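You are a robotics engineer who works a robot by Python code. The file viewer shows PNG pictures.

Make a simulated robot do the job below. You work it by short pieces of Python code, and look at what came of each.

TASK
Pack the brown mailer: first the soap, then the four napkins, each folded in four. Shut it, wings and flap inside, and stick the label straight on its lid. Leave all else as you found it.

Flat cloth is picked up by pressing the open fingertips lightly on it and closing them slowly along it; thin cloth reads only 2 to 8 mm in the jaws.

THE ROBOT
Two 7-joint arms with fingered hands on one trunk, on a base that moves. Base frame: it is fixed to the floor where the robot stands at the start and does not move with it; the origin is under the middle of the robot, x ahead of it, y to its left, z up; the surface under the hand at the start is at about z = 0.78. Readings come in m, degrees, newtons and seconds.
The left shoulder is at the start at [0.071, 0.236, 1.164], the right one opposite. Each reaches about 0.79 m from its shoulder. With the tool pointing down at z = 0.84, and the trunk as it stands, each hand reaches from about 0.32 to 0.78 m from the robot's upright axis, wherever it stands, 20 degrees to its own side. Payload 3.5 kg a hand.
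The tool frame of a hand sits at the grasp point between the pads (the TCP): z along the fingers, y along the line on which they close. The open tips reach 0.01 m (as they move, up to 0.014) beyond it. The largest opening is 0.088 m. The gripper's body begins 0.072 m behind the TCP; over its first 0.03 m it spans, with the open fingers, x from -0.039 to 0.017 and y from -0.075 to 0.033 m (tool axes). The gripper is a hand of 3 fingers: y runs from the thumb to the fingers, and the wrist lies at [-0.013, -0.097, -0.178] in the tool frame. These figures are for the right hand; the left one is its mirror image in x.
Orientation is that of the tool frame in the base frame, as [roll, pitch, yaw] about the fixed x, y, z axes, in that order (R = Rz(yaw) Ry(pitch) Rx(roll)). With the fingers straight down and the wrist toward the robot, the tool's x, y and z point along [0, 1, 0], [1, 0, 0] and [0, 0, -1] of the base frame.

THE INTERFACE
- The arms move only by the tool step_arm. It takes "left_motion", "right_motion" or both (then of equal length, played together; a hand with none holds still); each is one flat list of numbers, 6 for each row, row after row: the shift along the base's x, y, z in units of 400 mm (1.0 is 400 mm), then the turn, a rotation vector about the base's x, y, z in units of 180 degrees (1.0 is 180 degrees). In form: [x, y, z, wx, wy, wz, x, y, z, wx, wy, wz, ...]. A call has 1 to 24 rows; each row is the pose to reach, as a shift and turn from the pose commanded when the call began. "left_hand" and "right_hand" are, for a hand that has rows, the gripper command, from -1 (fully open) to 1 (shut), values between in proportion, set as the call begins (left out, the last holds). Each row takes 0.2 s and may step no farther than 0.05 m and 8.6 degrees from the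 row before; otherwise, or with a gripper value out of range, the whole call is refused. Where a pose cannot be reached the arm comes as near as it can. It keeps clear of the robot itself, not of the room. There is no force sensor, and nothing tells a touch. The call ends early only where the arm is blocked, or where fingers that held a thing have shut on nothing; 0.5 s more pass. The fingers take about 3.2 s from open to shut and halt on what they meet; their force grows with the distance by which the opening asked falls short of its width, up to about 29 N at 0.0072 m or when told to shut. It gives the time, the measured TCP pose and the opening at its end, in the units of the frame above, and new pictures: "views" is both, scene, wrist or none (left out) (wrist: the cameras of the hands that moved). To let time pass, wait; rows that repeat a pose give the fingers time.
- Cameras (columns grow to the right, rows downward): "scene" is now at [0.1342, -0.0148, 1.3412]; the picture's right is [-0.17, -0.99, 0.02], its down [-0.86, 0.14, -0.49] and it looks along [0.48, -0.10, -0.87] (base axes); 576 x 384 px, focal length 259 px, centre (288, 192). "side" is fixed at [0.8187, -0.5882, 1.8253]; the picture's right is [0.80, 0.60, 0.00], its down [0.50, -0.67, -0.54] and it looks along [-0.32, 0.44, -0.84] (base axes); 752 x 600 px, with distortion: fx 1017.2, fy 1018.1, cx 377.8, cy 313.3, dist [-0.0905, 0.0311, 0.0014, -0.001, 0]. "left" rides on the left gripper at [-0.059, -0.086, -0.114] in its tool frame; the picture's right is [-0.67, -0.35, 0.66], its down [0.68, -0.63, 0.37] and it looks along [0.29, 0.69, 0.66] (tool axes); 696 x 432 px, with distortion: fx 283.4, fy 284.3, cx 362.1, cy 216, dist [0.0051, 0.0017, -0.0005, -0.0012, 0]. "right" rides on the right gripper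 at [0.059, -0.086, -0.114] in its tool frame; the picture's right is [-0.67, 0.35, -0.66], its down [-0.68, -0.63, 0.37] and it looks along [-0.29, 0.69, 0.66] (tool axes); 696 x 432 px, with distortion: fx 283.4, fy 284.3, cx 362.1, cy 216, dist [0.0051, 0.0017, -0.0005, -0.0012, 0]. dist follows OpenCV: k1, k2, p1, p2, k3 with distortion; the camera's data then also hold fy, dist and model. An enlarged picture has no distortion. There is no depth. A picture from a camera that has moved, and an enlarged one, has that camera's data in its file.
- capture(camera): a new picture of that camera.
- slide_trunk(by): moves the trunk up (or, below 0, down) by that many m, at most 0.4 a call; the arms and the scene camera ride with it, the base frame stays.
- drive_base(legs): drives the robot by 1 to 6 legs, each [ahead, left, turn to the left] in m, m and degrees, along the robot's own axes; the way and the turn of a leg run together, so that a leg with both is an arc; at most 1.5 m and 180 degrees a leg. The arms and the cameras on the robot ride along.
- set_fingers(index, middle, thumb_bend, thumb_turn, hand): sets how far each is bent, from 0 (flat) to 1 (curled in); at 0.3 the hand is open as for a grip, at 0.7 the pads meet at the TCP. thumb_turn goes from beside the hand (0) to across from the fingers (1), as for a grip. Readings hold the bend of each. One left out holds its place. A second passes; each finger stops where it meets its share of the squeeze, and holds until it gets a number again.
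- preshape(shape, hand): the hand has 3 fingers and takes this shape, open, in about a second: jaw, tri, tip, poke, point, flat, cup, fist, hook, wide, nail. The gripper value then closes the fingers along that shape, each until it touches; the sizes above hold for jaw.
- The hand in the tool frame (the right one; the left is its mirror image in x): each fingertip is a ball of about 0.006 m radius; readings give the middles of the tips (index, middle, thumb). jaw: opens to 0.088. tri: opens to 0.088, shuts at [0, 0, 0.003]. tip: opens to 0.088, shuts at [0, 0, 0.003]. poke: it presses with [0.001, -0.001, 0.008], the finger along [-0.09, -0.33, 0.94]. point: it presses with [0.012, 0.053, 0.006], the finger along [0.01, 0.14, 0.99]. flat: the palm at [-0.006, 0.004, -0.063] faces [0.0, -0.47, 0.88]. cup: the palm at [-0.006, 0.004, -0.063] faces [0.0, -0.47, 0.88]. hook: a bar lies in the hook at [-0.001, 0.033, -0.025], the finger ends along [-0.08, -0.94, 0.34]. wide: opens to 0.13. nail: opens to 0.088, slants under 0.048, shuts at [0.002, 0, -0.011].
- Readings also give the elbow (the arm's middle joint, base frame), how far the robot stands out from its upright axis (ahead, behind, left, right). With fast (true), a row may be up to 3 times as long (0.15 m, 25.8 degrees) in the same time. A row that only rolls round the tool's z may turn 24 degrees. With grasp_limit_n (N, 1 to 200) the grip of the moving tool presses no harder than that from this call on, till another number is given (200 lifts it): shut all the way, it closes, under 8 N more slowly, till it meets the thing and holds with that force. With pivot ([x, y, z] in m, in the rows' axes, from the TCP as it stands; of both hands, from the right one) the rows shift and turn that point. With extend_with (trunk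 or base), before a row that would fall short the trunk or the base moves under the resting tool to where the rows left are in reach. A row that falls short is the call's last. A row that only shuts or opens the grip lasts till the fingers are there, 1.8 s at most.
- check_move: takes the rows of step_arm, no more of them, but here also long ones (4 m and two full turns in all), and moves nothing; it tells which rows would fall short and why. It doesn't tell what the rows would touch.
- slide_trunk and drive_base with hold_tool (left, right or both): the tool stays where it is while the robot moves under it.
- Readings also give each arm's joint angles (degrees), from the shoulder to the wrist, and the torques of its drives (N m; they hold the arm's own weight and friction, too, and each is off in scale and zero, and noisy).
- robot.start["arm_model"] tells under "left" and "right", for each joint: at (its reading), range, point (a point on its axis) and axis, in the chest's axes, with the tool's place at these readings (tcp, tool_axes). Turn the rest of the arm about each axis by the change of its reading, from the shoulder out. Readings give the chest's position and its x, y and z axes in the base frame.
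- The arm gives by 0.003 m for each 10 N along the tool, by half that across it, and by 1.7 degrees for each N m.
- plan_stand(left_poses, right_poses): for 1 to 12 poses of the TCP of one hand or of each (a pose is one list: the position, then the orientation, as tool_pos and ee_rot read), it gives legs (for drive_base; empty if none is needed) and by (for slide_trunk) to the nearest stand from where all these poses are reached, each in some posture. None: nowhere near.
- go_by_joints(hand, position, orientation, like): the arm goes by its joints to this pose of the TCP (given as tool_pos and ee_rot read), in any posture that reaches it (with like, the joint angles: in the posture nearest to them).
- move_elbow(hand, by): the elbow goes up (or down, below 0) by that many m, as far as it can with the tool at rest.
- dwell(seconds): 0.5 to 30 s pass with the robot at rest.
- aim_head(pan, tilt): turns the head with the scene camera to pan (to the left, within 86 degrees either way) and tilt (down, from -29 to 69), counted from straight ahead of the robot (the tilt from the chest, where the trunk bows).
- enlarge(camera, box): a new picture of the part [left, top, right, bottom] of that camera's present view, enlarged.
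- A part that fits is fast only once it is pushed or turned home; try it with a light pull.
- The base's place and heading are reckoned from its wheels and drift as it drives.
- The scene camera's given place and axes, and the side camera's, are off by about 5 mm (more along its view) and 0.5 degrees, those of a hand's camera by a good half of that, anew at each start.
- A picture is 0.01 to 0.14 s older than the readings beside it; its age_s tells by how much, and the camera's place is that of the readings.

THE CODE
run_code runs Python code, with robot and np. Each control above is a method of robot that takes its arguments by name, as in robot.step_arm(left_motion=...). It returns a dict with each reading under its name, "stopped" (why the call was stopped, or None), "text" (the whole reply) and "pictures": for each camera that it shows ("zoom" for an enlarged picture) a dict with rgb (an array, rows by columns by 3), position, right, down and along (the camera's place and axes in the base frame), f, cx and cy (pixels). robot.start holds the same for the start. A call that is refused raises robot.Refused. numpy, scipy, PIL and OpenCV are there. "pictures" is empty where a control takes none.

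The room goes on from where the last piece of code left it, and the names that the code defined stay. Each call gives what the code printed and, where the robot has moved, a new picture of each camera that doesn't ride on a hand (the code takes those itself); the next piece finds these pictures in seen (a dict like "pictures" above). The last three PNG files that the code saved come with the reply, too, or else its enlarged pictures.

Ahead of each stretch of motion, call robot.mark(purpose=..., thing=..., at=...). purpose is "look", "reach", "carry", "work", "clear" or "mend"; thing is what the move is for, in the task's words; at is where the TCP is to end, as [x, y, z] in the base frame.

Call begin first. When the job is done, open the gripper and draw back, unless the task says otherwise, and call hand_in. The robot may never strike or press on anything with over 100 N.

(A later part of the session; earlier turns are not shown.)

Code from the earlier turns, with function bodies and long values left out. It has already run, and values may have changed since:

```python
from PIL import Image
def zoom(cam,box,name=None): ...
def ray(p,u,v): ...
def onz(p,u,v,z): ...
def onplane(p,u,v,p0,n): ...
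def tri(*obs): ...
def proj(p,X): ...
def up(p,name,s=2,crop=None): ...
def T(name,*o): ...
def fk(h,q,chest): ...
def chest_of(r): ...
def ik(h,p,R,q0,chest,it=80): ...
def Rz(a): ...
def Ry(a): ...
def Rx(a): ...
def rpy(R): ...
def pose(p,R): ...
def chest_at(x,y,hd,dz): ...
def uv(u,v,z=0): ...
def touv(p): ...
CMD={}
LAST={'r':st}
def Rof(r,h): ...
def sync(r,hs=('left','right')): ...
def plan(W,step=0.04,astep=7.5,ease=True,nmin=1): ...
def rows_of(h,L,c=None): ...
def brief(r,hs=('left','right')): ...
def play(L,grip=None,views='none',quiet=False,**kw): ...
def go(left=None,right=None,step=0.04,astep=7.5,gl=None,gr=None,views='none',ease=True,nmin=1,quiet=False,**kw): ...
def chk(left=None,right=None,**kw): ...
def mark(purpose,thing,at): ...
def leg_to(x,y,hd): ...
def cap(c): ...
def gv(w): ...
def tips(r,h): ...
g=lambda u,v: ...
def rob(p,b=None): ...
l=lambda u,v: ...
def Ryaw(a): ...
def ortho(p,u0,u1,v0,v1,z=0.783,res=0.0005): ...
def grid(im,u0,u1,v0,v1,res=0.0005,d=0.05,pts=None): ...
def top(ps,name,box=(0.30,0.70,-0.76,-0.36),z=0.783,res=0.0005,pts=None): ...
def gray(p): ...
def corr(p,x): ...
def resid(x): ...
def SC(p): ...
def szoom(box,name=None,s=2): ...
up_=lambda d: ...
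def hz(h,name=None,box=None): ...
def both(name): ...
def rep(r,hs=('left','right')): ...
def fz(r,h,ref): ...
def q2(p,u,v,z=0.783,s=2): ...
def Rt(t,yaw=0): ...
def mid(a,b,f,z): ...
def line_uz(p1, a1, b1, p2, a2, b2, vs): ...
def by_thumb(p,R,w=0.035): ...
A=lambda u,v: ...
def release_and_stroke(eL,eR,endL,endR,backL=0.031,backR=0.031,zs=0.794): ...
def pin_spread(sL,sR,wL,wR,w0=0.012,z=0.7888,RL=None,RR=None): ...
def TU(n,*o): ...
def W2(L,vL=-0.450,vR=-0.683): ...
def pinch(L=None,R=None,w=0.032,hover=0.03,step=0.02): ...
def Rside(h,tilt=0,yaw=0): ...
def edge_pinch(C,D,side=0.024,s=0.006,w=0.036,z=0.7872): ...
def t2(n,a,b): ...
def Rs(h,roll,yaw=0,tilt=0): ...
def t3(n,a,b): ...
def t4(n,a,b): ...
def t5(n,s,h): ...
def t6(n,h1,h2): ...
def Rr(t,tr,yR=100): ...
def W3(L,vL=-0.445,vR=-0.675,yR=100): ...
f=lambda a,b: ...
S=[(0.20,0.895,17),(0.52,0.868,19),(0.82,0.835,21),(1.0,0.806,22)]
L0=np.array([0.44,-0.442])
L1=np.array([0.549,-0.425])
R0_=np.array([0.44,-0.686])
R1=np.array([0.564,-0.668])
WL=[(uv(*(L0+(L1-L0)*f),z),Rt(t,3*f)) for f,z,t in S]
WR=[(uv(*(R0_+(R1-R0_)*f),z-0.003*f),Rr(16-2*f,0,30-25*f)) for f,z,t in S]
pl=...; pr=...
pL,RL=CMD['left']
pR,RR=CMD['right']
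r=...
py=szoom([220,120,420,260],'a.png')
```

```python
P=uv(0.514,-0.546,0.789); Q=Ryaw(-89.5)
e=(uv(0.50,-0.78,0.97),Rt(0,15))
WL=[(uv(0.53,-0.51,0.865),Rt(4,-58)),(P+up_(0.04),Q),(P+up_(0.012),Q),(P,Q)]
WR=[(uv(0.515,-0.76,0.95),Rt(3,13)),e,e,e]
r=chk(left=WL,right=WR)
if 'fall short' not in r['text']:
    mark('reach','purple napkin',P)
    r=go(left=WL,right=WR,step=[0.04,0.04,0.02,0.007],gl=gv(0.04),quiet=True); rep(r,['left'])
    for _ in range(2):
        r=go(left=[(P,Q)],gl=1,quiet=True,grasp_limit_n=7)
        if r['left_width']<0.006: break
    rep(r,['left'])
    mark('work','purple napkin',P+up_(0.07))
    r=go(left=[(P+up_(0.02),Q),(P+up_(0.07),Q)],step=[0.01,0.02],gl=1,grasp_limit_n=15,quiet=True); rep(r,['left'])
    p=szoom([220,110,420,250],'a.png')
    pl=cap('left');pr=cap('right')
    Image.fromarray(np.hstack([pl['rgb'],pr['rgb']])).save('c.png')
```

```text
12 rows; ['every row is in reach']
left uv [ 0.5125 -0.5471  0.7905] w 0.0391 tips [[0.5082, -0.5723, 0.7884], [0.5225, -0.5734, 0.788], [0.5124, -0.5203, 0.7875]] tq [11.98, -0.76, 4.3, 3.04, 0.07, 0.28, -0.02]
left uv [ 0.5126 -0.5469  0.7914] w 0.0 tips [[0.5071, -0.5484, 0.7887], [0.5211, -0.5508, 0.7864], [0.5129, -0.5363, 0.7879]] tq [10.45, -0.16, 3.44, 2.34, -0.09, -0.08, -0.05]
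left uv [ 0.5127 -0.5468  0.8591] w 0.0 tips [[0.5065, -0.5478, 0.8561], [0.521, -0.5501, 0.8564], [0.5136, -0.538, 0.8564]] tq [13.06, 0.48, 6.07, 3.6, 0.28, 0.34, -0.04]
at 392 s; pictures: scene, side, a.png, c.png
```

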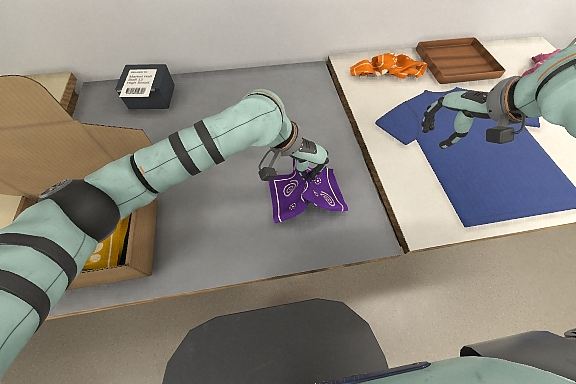

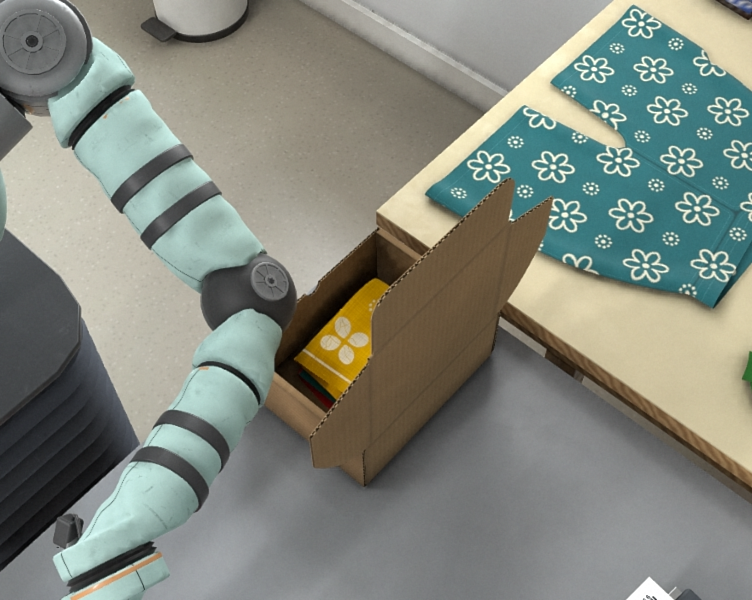

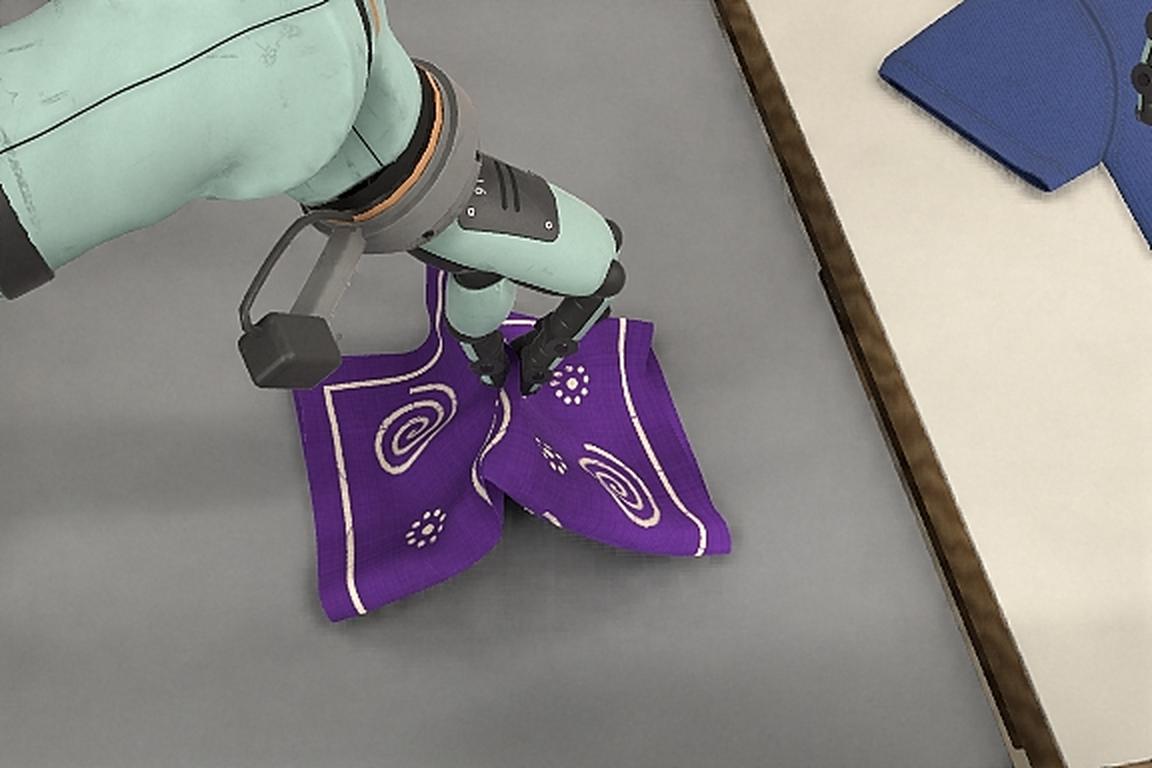

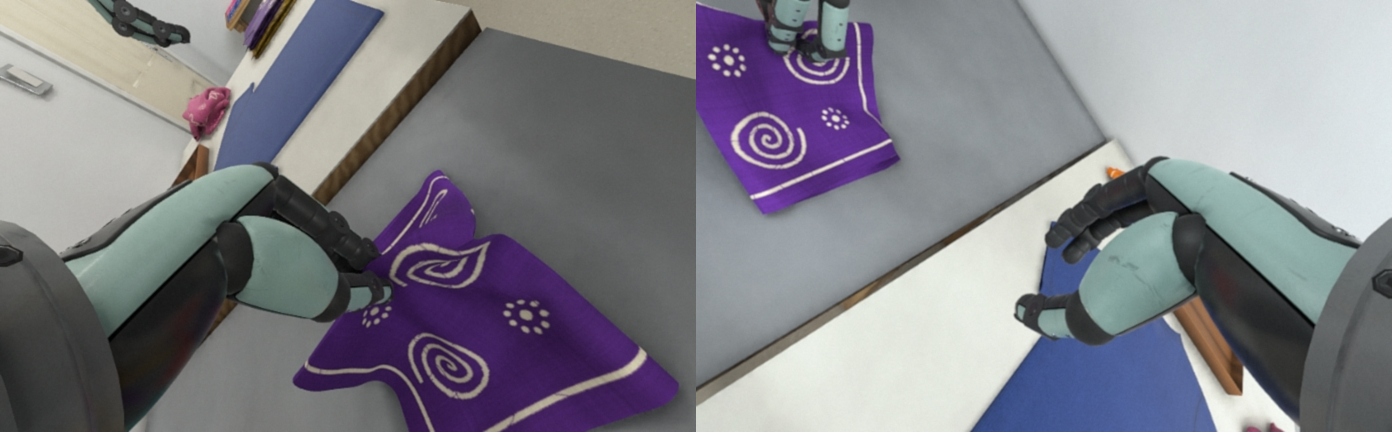

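```python
Q=Ryaw(-90)
W1=[(P+up_(0.14),Q),(uv(0.485,-0.52,0.98),Q),(uv(0.46,-0.42,0.995),Q)]
W=[(uv(0.458,v,z),Q) for v,z in [(-0.30,0.975),(-0.21,0.927),(-0.14,0.897),(-0.08,0.877),(-0.045,0.864),(-0.023,0.853)]]
r=chk(left=W1+W)
if 'fall short' not in r['text']:
    mark('carry','purple napkin',W[-1][0])
    r=go(left=W1+W,step=[0.025,0.028,0.03,0.032,0.026,0.018,0.015,0.012,0.012],quiet=True); rep(r,['left']); print(touv(r['left_elbow']))
    p=szoom([0,150,200,310],'a.png')
    pl=cap('left'); up(pl,'b.png',1.5)
```

```text
18 rows; every row is in reach
left uv [ 0.4564 -0.024   0.853 ] w 0.0 tips [[0.4502, -0.025, 0.85], [0.4647, -0.0273, 0.8503], [0.4574, -0.0152, 0.8503]] tq [5.92, 9.71, 6.53, 1.26, 0.37, 0.23, 0.02]
[0.1845 0.1055 1.071 ]
at 400 s; pictures: scene, side, a.png, b.png
```

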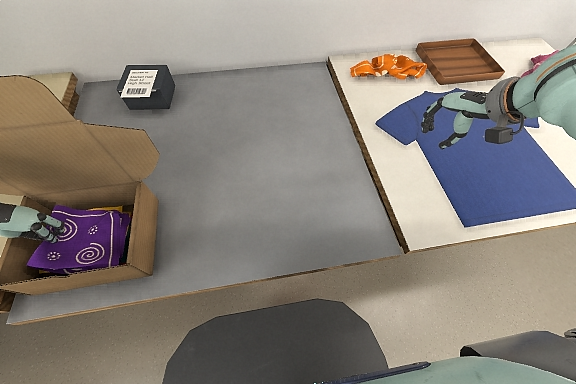

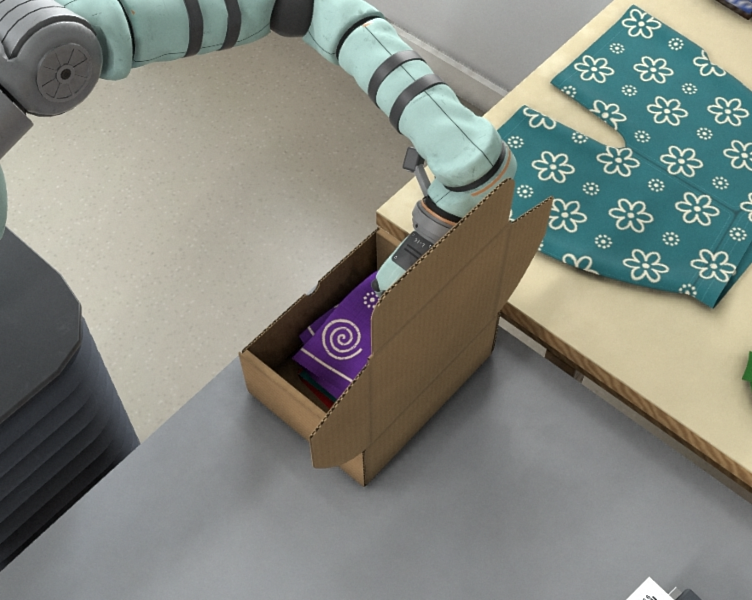

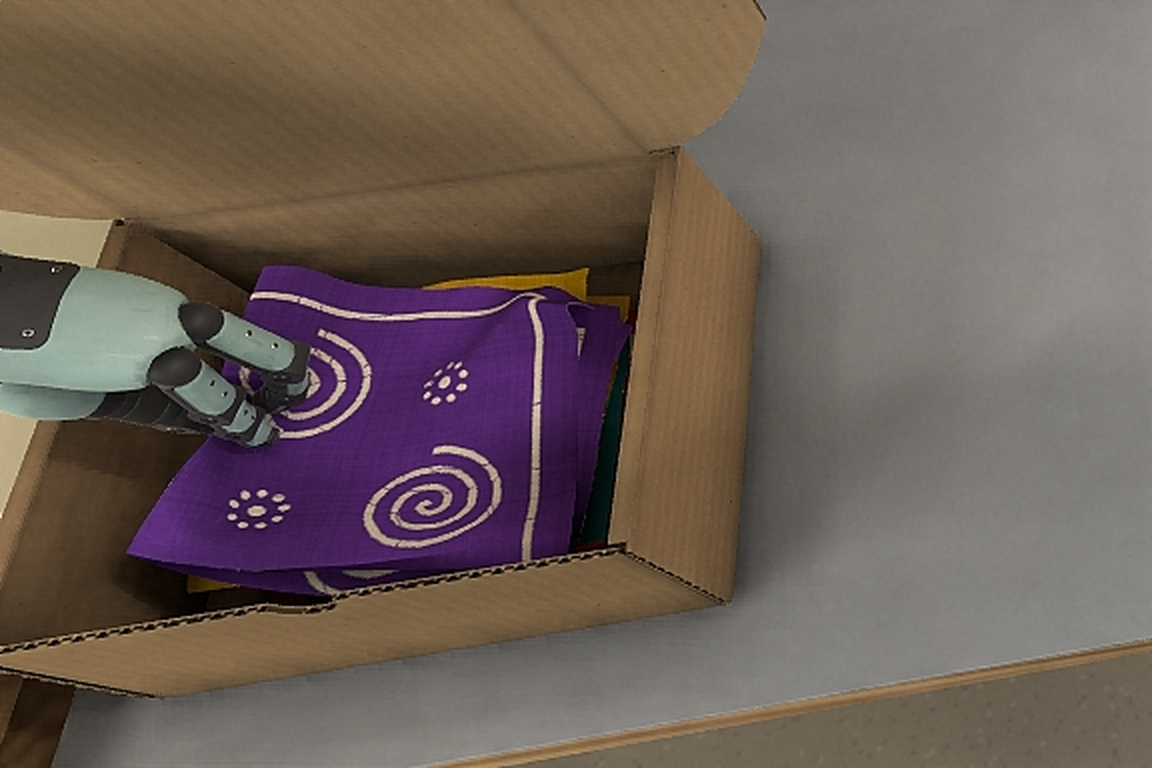

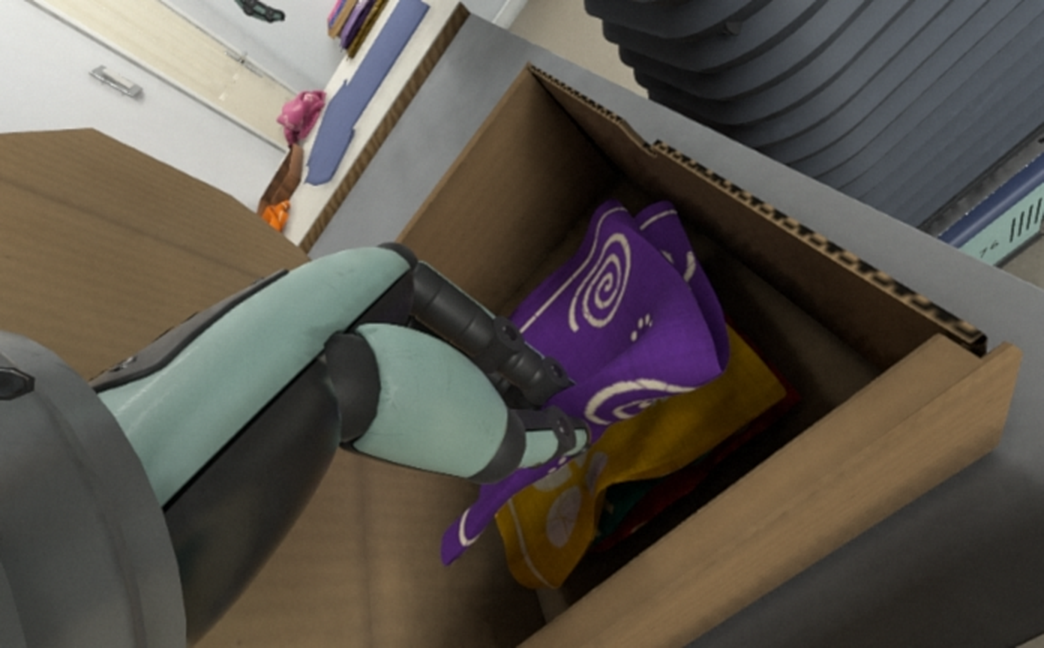

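```python
r=go(left=[(uv(0.464,-0.023,0.843),Q)],step=0.006,quiet=True)
mark('clear','purple napkin',uv(0.45,-0.03,0.94))
r=go(left=[(uv(0.464,-0.022,0.843),Q)],gl=gv(0.02),nmin=4,quiet=True)
r=go(left=[(uv(0.463,-0.024,0.875),Q),(uv(0.45,-0.03,0.94),Q)],step=[0.012,0.03],quiet=True); rep(r,['left'])
p=szoom([0,150,200,310],'a.png')
pl=cap('left'); up(pl,'b.png',1.5)
ps=zoom('side',[225,160,585,500]); up(ps,'c.png',1.5)
```

```text
left uv [ 0.4493 -0.0311  0.9404] w 0.0217 tips [[0.4447, -0.0467, 0.9373], [0.4588, -0.0471, 0.9379], [0.4486, -0.0137, 0.938]] tq [5.71, 10.06, 6.89, 0.94, 0.49, 0.27, -0.07]
at 405 s; pictures: scene, side, a.png, b.png, c.png
```

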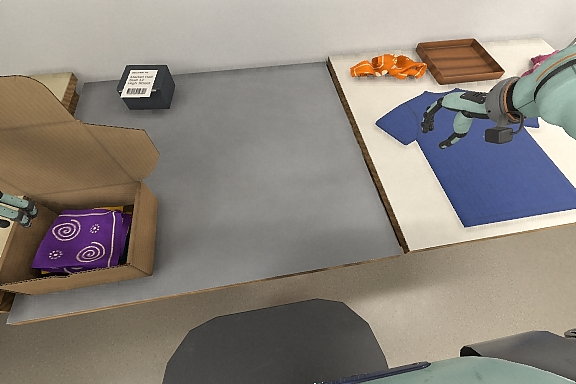

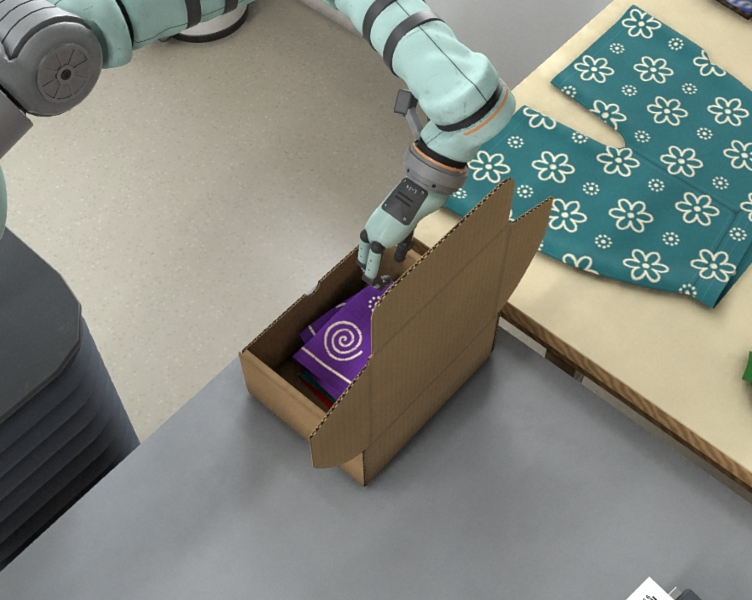

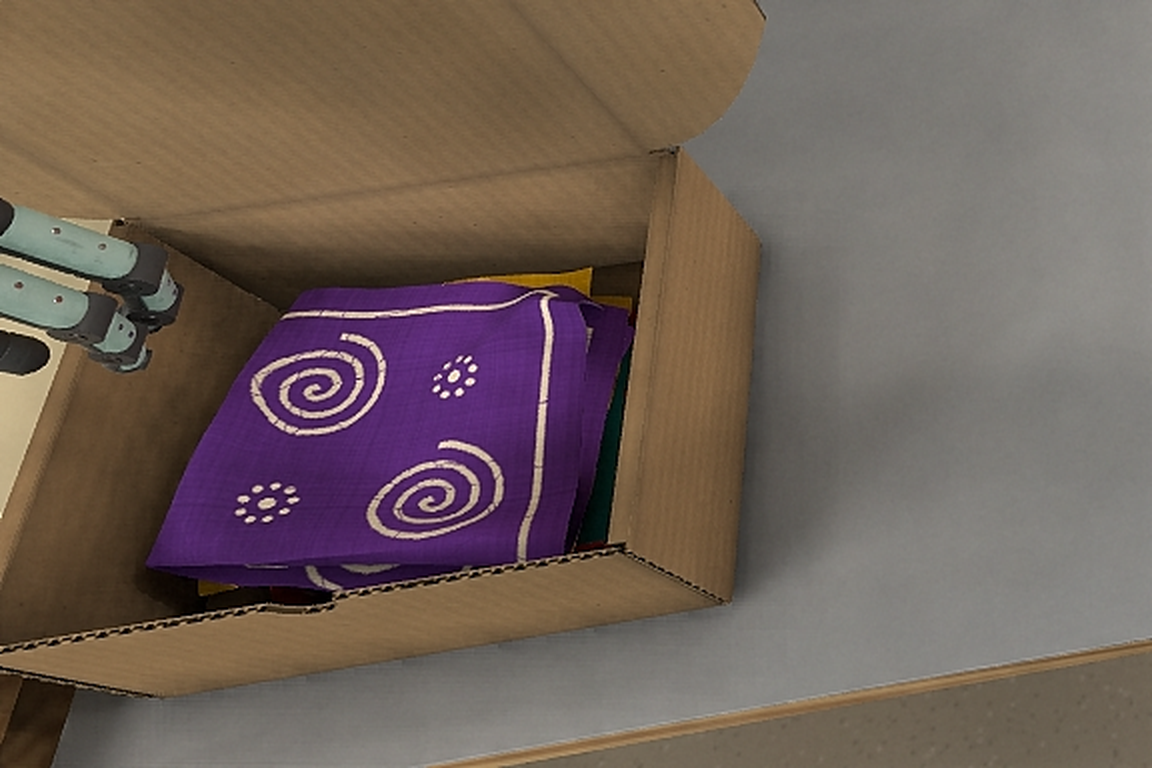

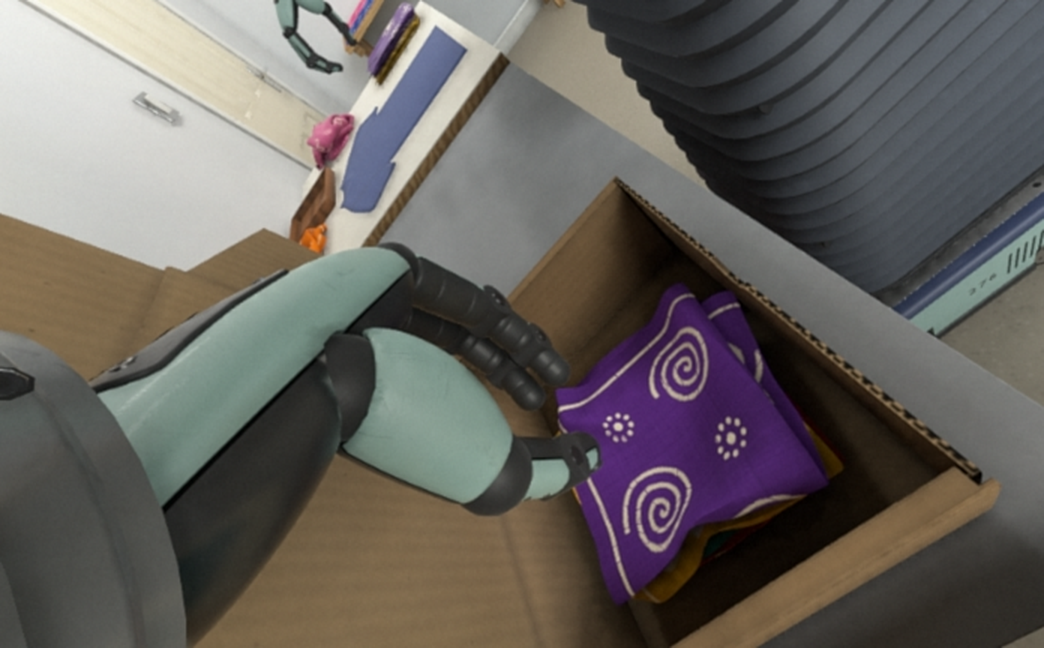

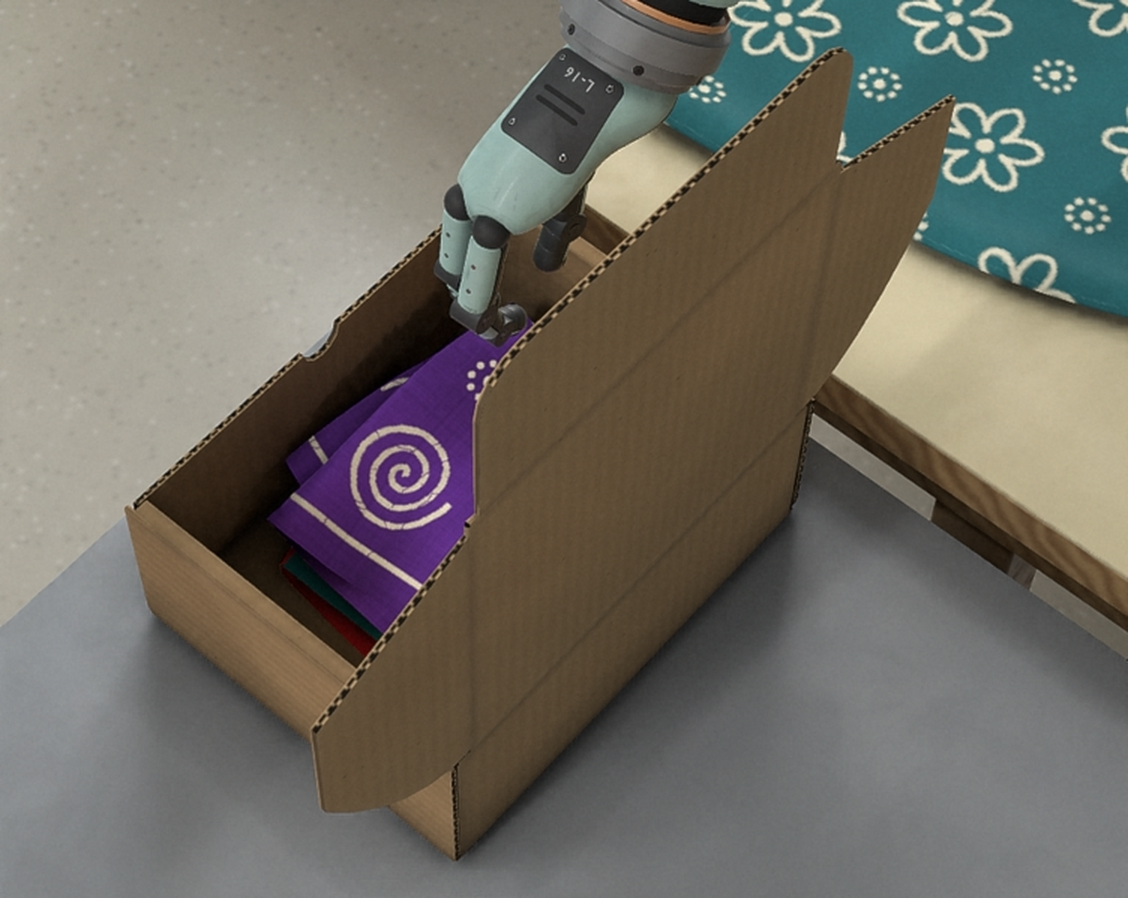

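```python
pA=szoom([0,60,180,200])
b=uv(0.03,-0.09,0)
mark('reach','mailer wings',uv(0.59,-0.24,0.96))
r=robot.drive_base(legs=[leg_to(b[0],b[1],-5.0)],hold_tool='left'); sync(r); print(r['robot x, y, heading'],r['stopped']); rep(r); brief(r)
r=robot.aim_head(pan=0,tilt=42); LAST['r']=r
pB=szoom([130,40,430,300],'a.png'); up(pA,'b.png',2)
```

```text
[0.0176, -0.0914, -5.1] None
left uv [ 0.4464 -0.0317  0.9405] w 0.0217 tips [[0.4417, -0.0474, 0.9374], [0.4558, -0.0477, 0.938], [0.4456, -0.0143, 0.9381]] tq [11.78, 3.17, 5.94, 1.89, 0.23, 0.37, 0.0]
right uv [ 0.4506 -0.4513  0.9707] w 0.031 tips [[0.4694, -0.4411, 0.9677], [0.4734, -0.455, 0.9682], [0.4291, -0.4573, 0.9683]] tq [5.98, 8.68, 5.19, 1.23, 0.0, 0.31, 0.03]
left [0.4419, -0.0705, 0.9405] [-179.9, -0.1, -5.2] w 0.0217 q [58.4, 47.2, -44.1, 112.8, 111.1, -85.4, 1.3] elb [0.349, 0.281, 1.049]
right [0.4095, -0.4889, 0.9707] [180.0, -0.2, 100.1] w 0.031 q [6.9, 71.9, 11.3, 125.7, 94.4, -87.5, 44.5] elb [0.062, -0.626, 1.063]
at 413 s; pictures: scene, side, a.png, b.png
```

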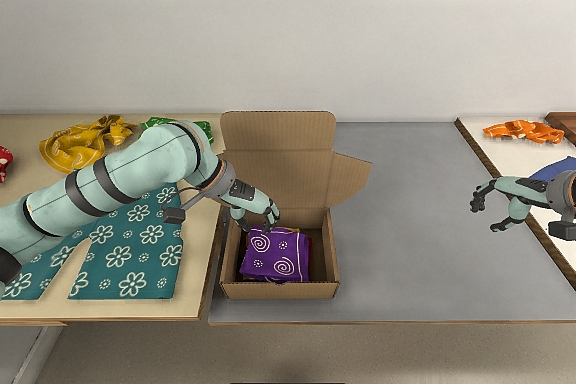

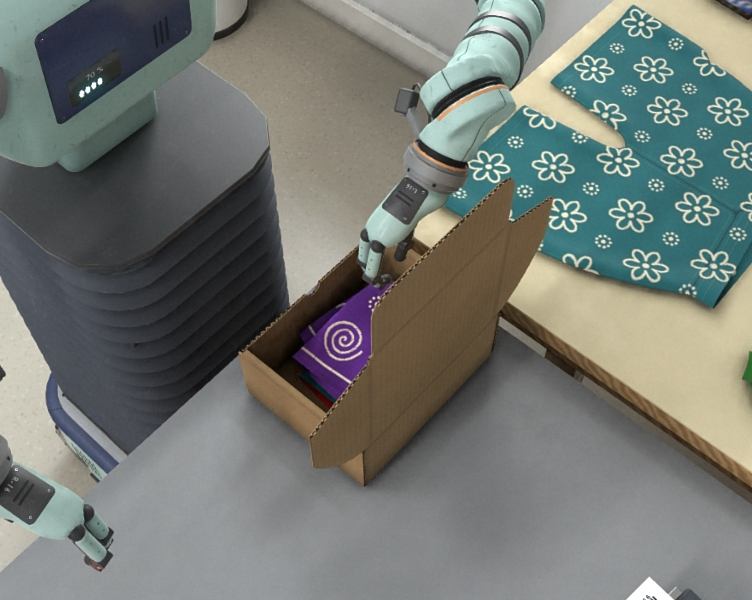

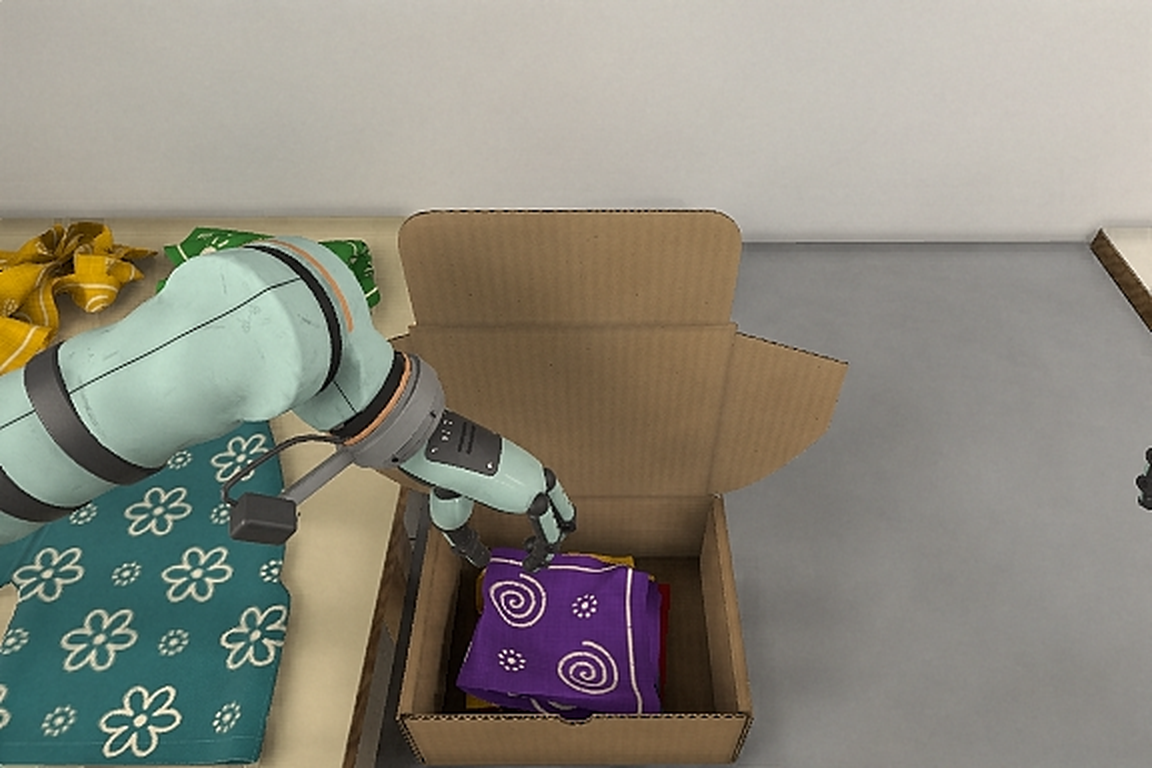

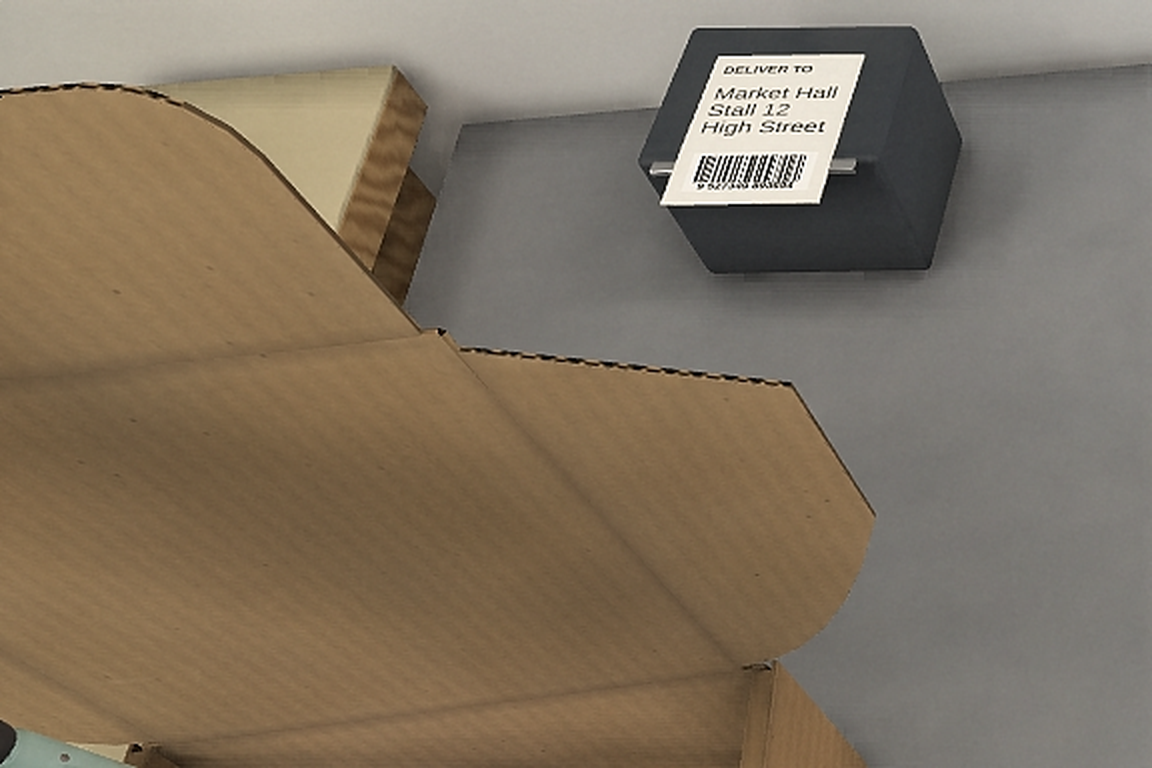

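```python
pB=szoom([200,100,400,233],'a.png')
pC=szoom([195,190,375,310],'b.png')
r=LAST['r']; print('tips px',proj(pC,tips(r,'left'))*2)
ps=zoom('side',[225,160,585,500]); up(ps,'c.png',1.5)
```

```text
tips px [[439.9872 257.7564]
 [443.9198 216.675 ]
 [329.0799 244.8499]]
at 413 s; pictures: a.png, b.png, c.png
```

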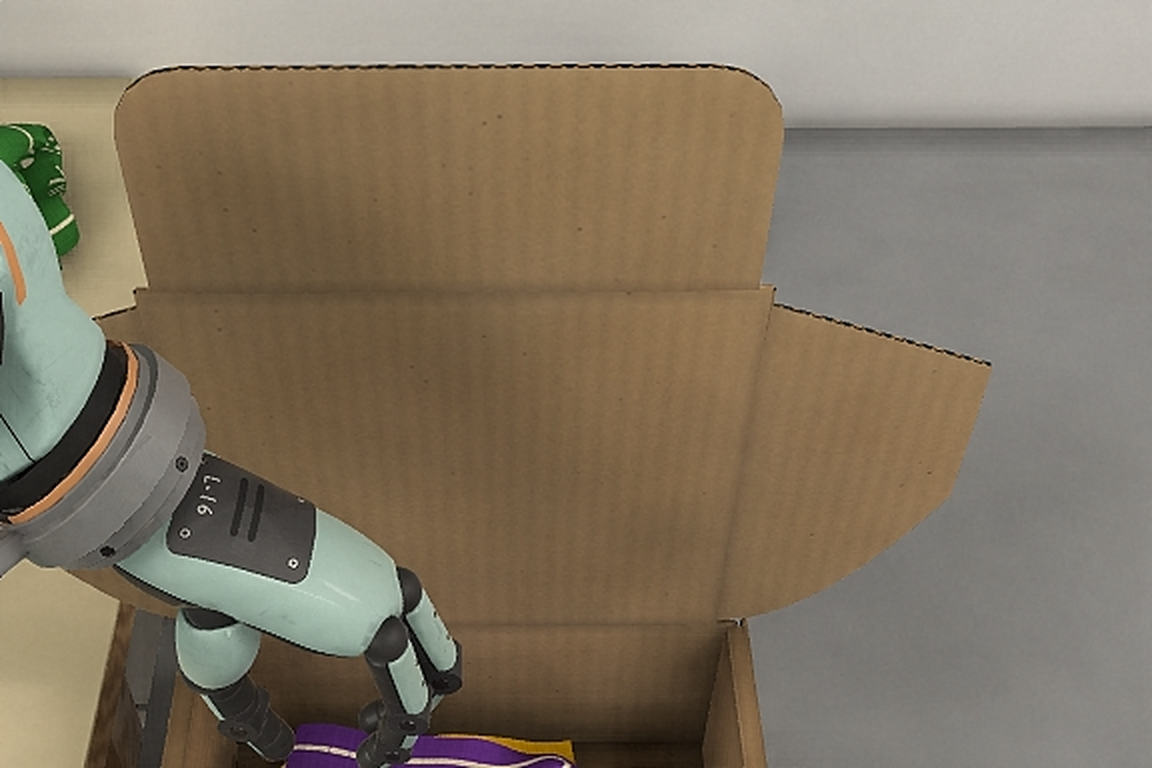

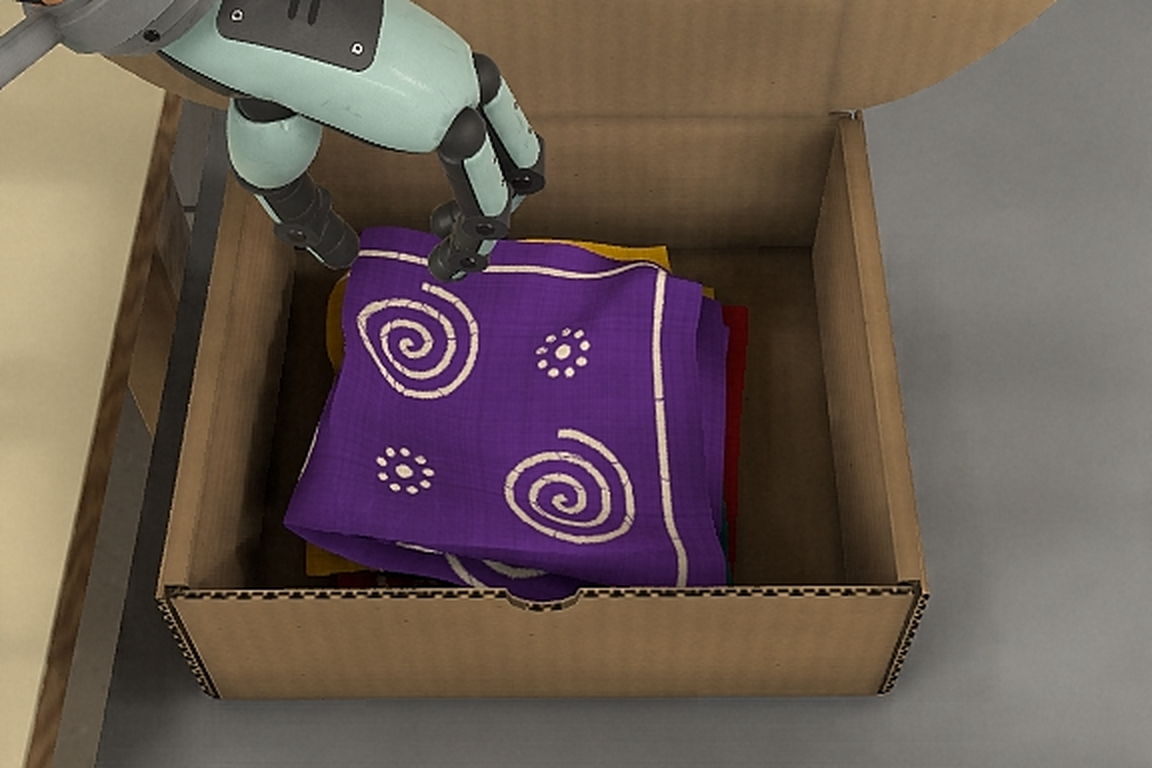

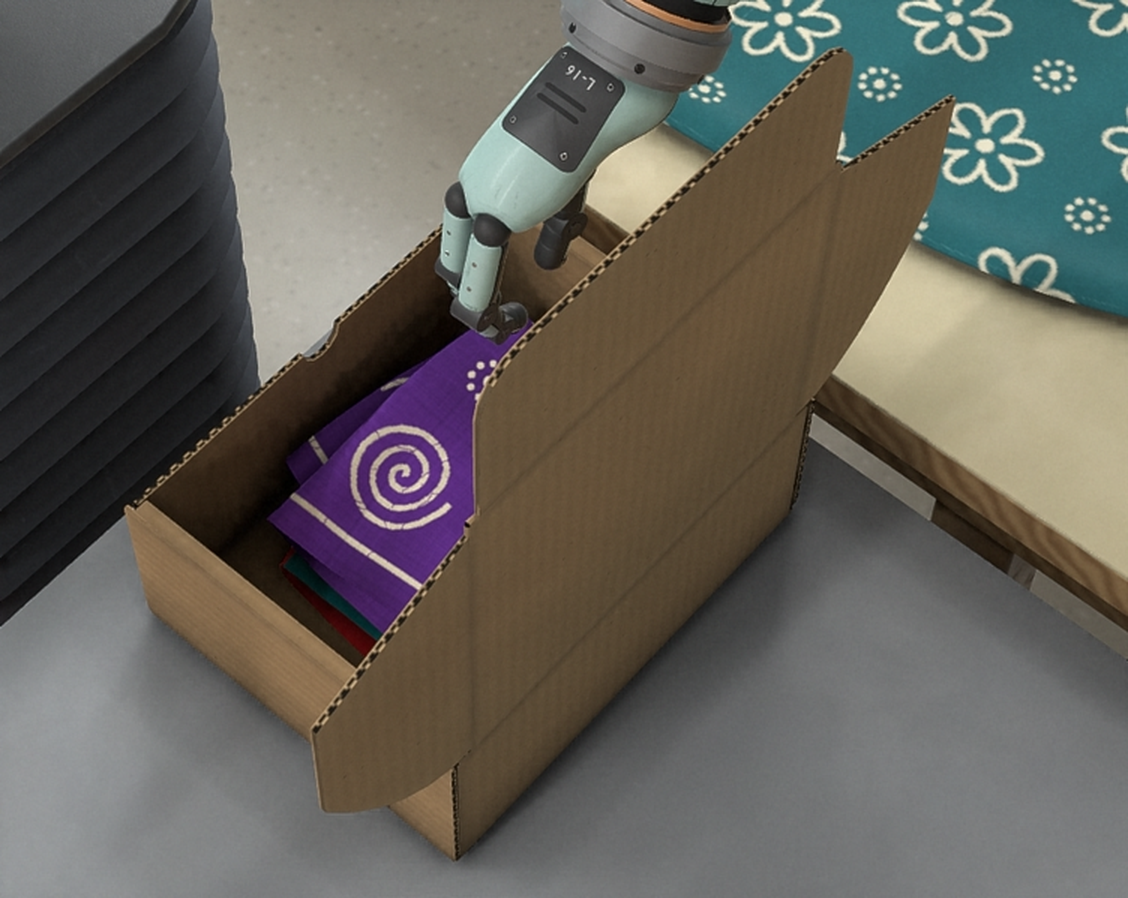

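```python
print('bottom FL',q2(pC,214,698,0.781),'FR',q2(pC,887,694,0.781))
print('rim FL',q2(pC,157,597,0.868),'FR',q2(pC,929,593,0.868),'BR',q2(pC,862,113,0.868),'inner FR',q2(pC,896,584,0.868),'inner FL',q2(pC,190,587,0.868))
r=LAST['r']; tp=tips(r,'left'); print(proj(ps,tp)*1.5)
from scipy.optimize import least_squares
FRb=onz(pC,887/2,694/2,0.781)
obsS=[(tp[1],(511,320)),(tp[2],(549,257)),(FRb,(150,606))]
def shift(p,d): q=dict(p); q['position']=list(np.array(p['position'])+d); return q
sol=least_squares(lambda d:np.r_[np.concatenate([proj(shift(ps,d),X)[0]*1.5-px for X,px in obsS]),d*100],np.zeros(3)); print(sol.x,sol.fun.round(1))
SD=sol.x; pS=shift(ps,SD)
def t7(n,p,a,b): return TU(n,(p,a[0]/2,a[1]/2),(pS,b[0]/1.5,b[1]/1.5))
t7('rim FR',pC,(929,593),(126,508)); t7('rim BR',pC,(862,113),(455,767))
t7('wingR tip',pB,(991,365),(314,733)); t7('wingR low',pB,(948,497),(323,810)); t7('lid top R',pB,(775,288),(467,523)); t7('lid top L',pB,(135,289),(840,162)); t7('flap R',pB,(725,66),(497,378)); t7('flap L',pB,(175,68),(825,55)); t7('notch R',pC,(580,592),(303,355)); t7('notch L',pC,(506,593),(337,320))
print('wingL tip',[touv(onplane(pS,952/1.5,98/1.5,uv(u,0,0),uv(1,0,0))) for u in (0.545,0.555)])
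print('wing outline',[touv(onplane(pB,a/2,b/2,uv(0.551,0,0),uv(1,0,0))).round(3).tolist() for a,b in [(775,305),(991,365),(948,497),(900,540),(850,577),(800,603),(745,618),(722,620),(767,330)]])
```

```text
bottom FL [0.3672 0.0347 0.781 ] FR [ 0.369  -0.1926  0.781 ]
rim FL [0.3674 0.037  0.868 ] FR [ 0.3692 -0.1931  0.868 ] BR [ 0.5495 -0.192   0.868 ] inner FR [ 0.3719 -0.1836  0.868 ] inner FL [0.3704 0.0276 0.868 ]
[[471.1862 289.9216]
 [496.5555 308.371 ]
 [531.8161 244.9904]]
[-0.0007 -0.0096  0.0173] [ 0.7 -1.9 -2.9 -1.4  2.3  3.7 -0.1 -1.   1.7]
rim FR [ 0.368  -0.1931  0.8703] [0.0005, 0.0005]
rim BR [ 0.5507 -0.1909  0.8675] [0.0014, 0.0014]
wingR tip [ 0.5522 -0.2592  1.0076] [0.0012, 0.0012]
wingR low [ 0.5511 -0.2591  0.9418] [0.0009, 0.0009]
lid top R [ 0.5495 -0.1787  1.0439] [0.0001, 0.0001]
lid top L [0.5498 0.0297 1.0439] [0.0028, 0.0028]
flap R [ 0.5518 -0.1588  1.1199] [0.0053, 0.0053]
flap L [0.5497 0.005  1.1253] [0.0045, 0.0045]
notch R [ 0.3691 -0.0881  0.8696] [0.001, 0.001]
notch L [ 0.3682 -0.0658  0.8713] [0.0014, 0.0014]
wingL tip [array([0.545 , 0.1225, 0.9967]), array([0.555 , 0.1024, 1.023 ])]
wing outline [[0.551, -0.18, 1.035], [0.551, -0.257, 1.009], [0.551, -0.258, 0.943], [0.551, -0.245, 0.918], [0.551, -0.23, 0.895], [0.551, -0.212, 0.878], [0.551, -0.191, 0.868], [0.551, -0.182, 0.867], [0.551, -0.179, 1.025]]
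at 413 s; pictures: none, as the robot has not moved
```

```python
CR={'right':np.array([0.5505,-0.180]),'left':np.array([0.5490,0.0245])}
def wing_tcp(h,phi,R,d=0.06,hh=0.09,gap=0.0,beta=0.0,tipoff=None):
    s=-1 if h=='right' else 1; p=np.radians(phi); b=np.radians(beta)
    e=np.array([-np.sin(p),s*np.cos(p)]); n=np.array([np.cos(p),s*np.sin(p)])
    a=d*e+(0.0075+gap)*n
    du=a[0]*np.cos(b)-hh*np.sin(b); dz=a[0]*np.sin(b)+hh*np.cos(b)
    F=uv(CR[h][0]+du,CR[h][1]+a[1],0.868+dz)
    t=np.array([s*0.002,0.0495,0.0025]) if tipoff is None else tipoff
    return F-R@t
RR=Rs('right',72,0); RL=Rs('left',68,0)
g0=wing_tcp('right',0,RR,gap=0.008); print(touv(g0))
WR=[(uv(0.49,-0.37,0.965),Rs('right',40,6)),(g0+uv(0,-0.05,0.003),RR),(g0,RR)]
WL=[(uv(0.445,-0.025,0.965),Rs('left',36,-42)),(uv(0.462,-0.02,0.975),RL),(uv(0.482,-0.02,0.975),RL)]
r=chk(left=WL,right=WR)
r=chk(right=WR+[(wing_tcp('right',ph,RR),RR) for ph in (30,60,90,125)])
```

```text
[ 0.5165 -0.2418  0.9607]
18 rows; ['every row is in reach']
16 rows; every row is in reach
at 413 s; pictures: scene, side
```

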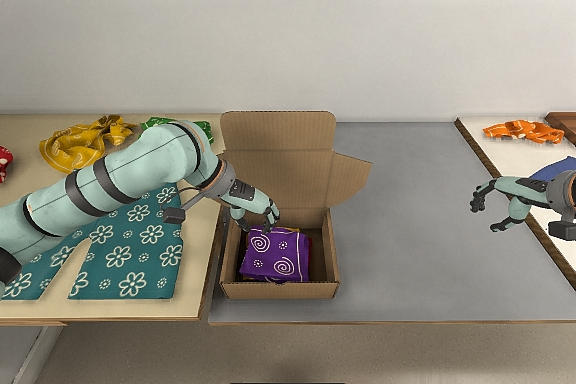

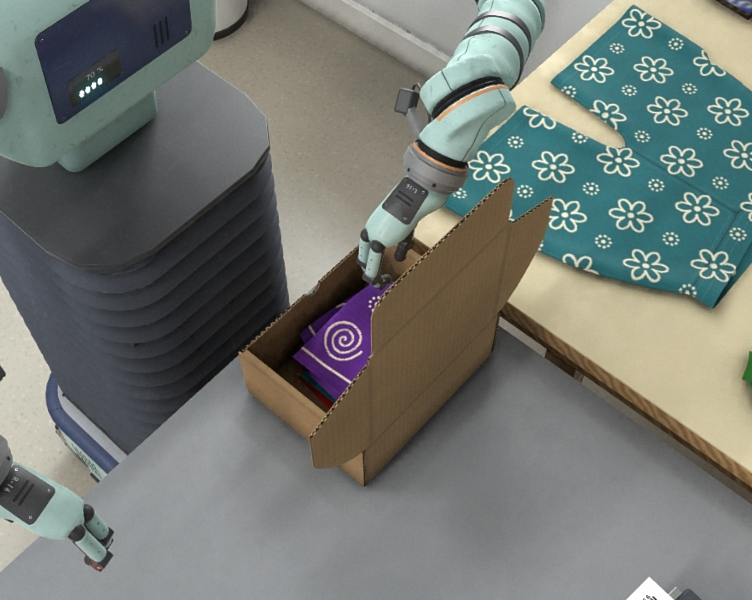

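```python
mark('reach','mailer wings',g0)
r=go(left=WL,right=WR,step=[0.04,0.035,0.015],gl=-1,gr=-1,quiet=True); rep(r); print(touv(r['left_elbow']),touv(r['right_elbow']))
pB=szoom([180,90,430,257],'a.png')
ps=zoom('side',[225,160,585,500]); up(ps,'c.png',1.5)
pr=cap('right'); up(pr,'b.png',1.3)
```

```text
left uv [ 0.482  -0.019   0.9748] w 0.0809 tips [[0.5322, -0.0223, 0.9788], [0.532, -0.0182, 0.9651], [0.4322, -0.0198, 0.974]] tq [7.51, 4.08, 4.9, 3.7, 0.02, 0.5, -0.05]
right uv [ 0.5167 -0.2417  0.9607] w 0.0835 tips [[0.5659, -0.2379, 0.9648], [0.5663, -0.2418, 0.9508], [0.467, -0.2411, 0.9596]] tq [7.26, 5.19, 3.43, 4.49, 0.34, 0.5, 0.0]
[0.1903 0.3489 0.953 ] [ 0.1582 -0.4891  0.907 ]
at 420 s; pictures: scene, side, a.png, c.png, b.png
```

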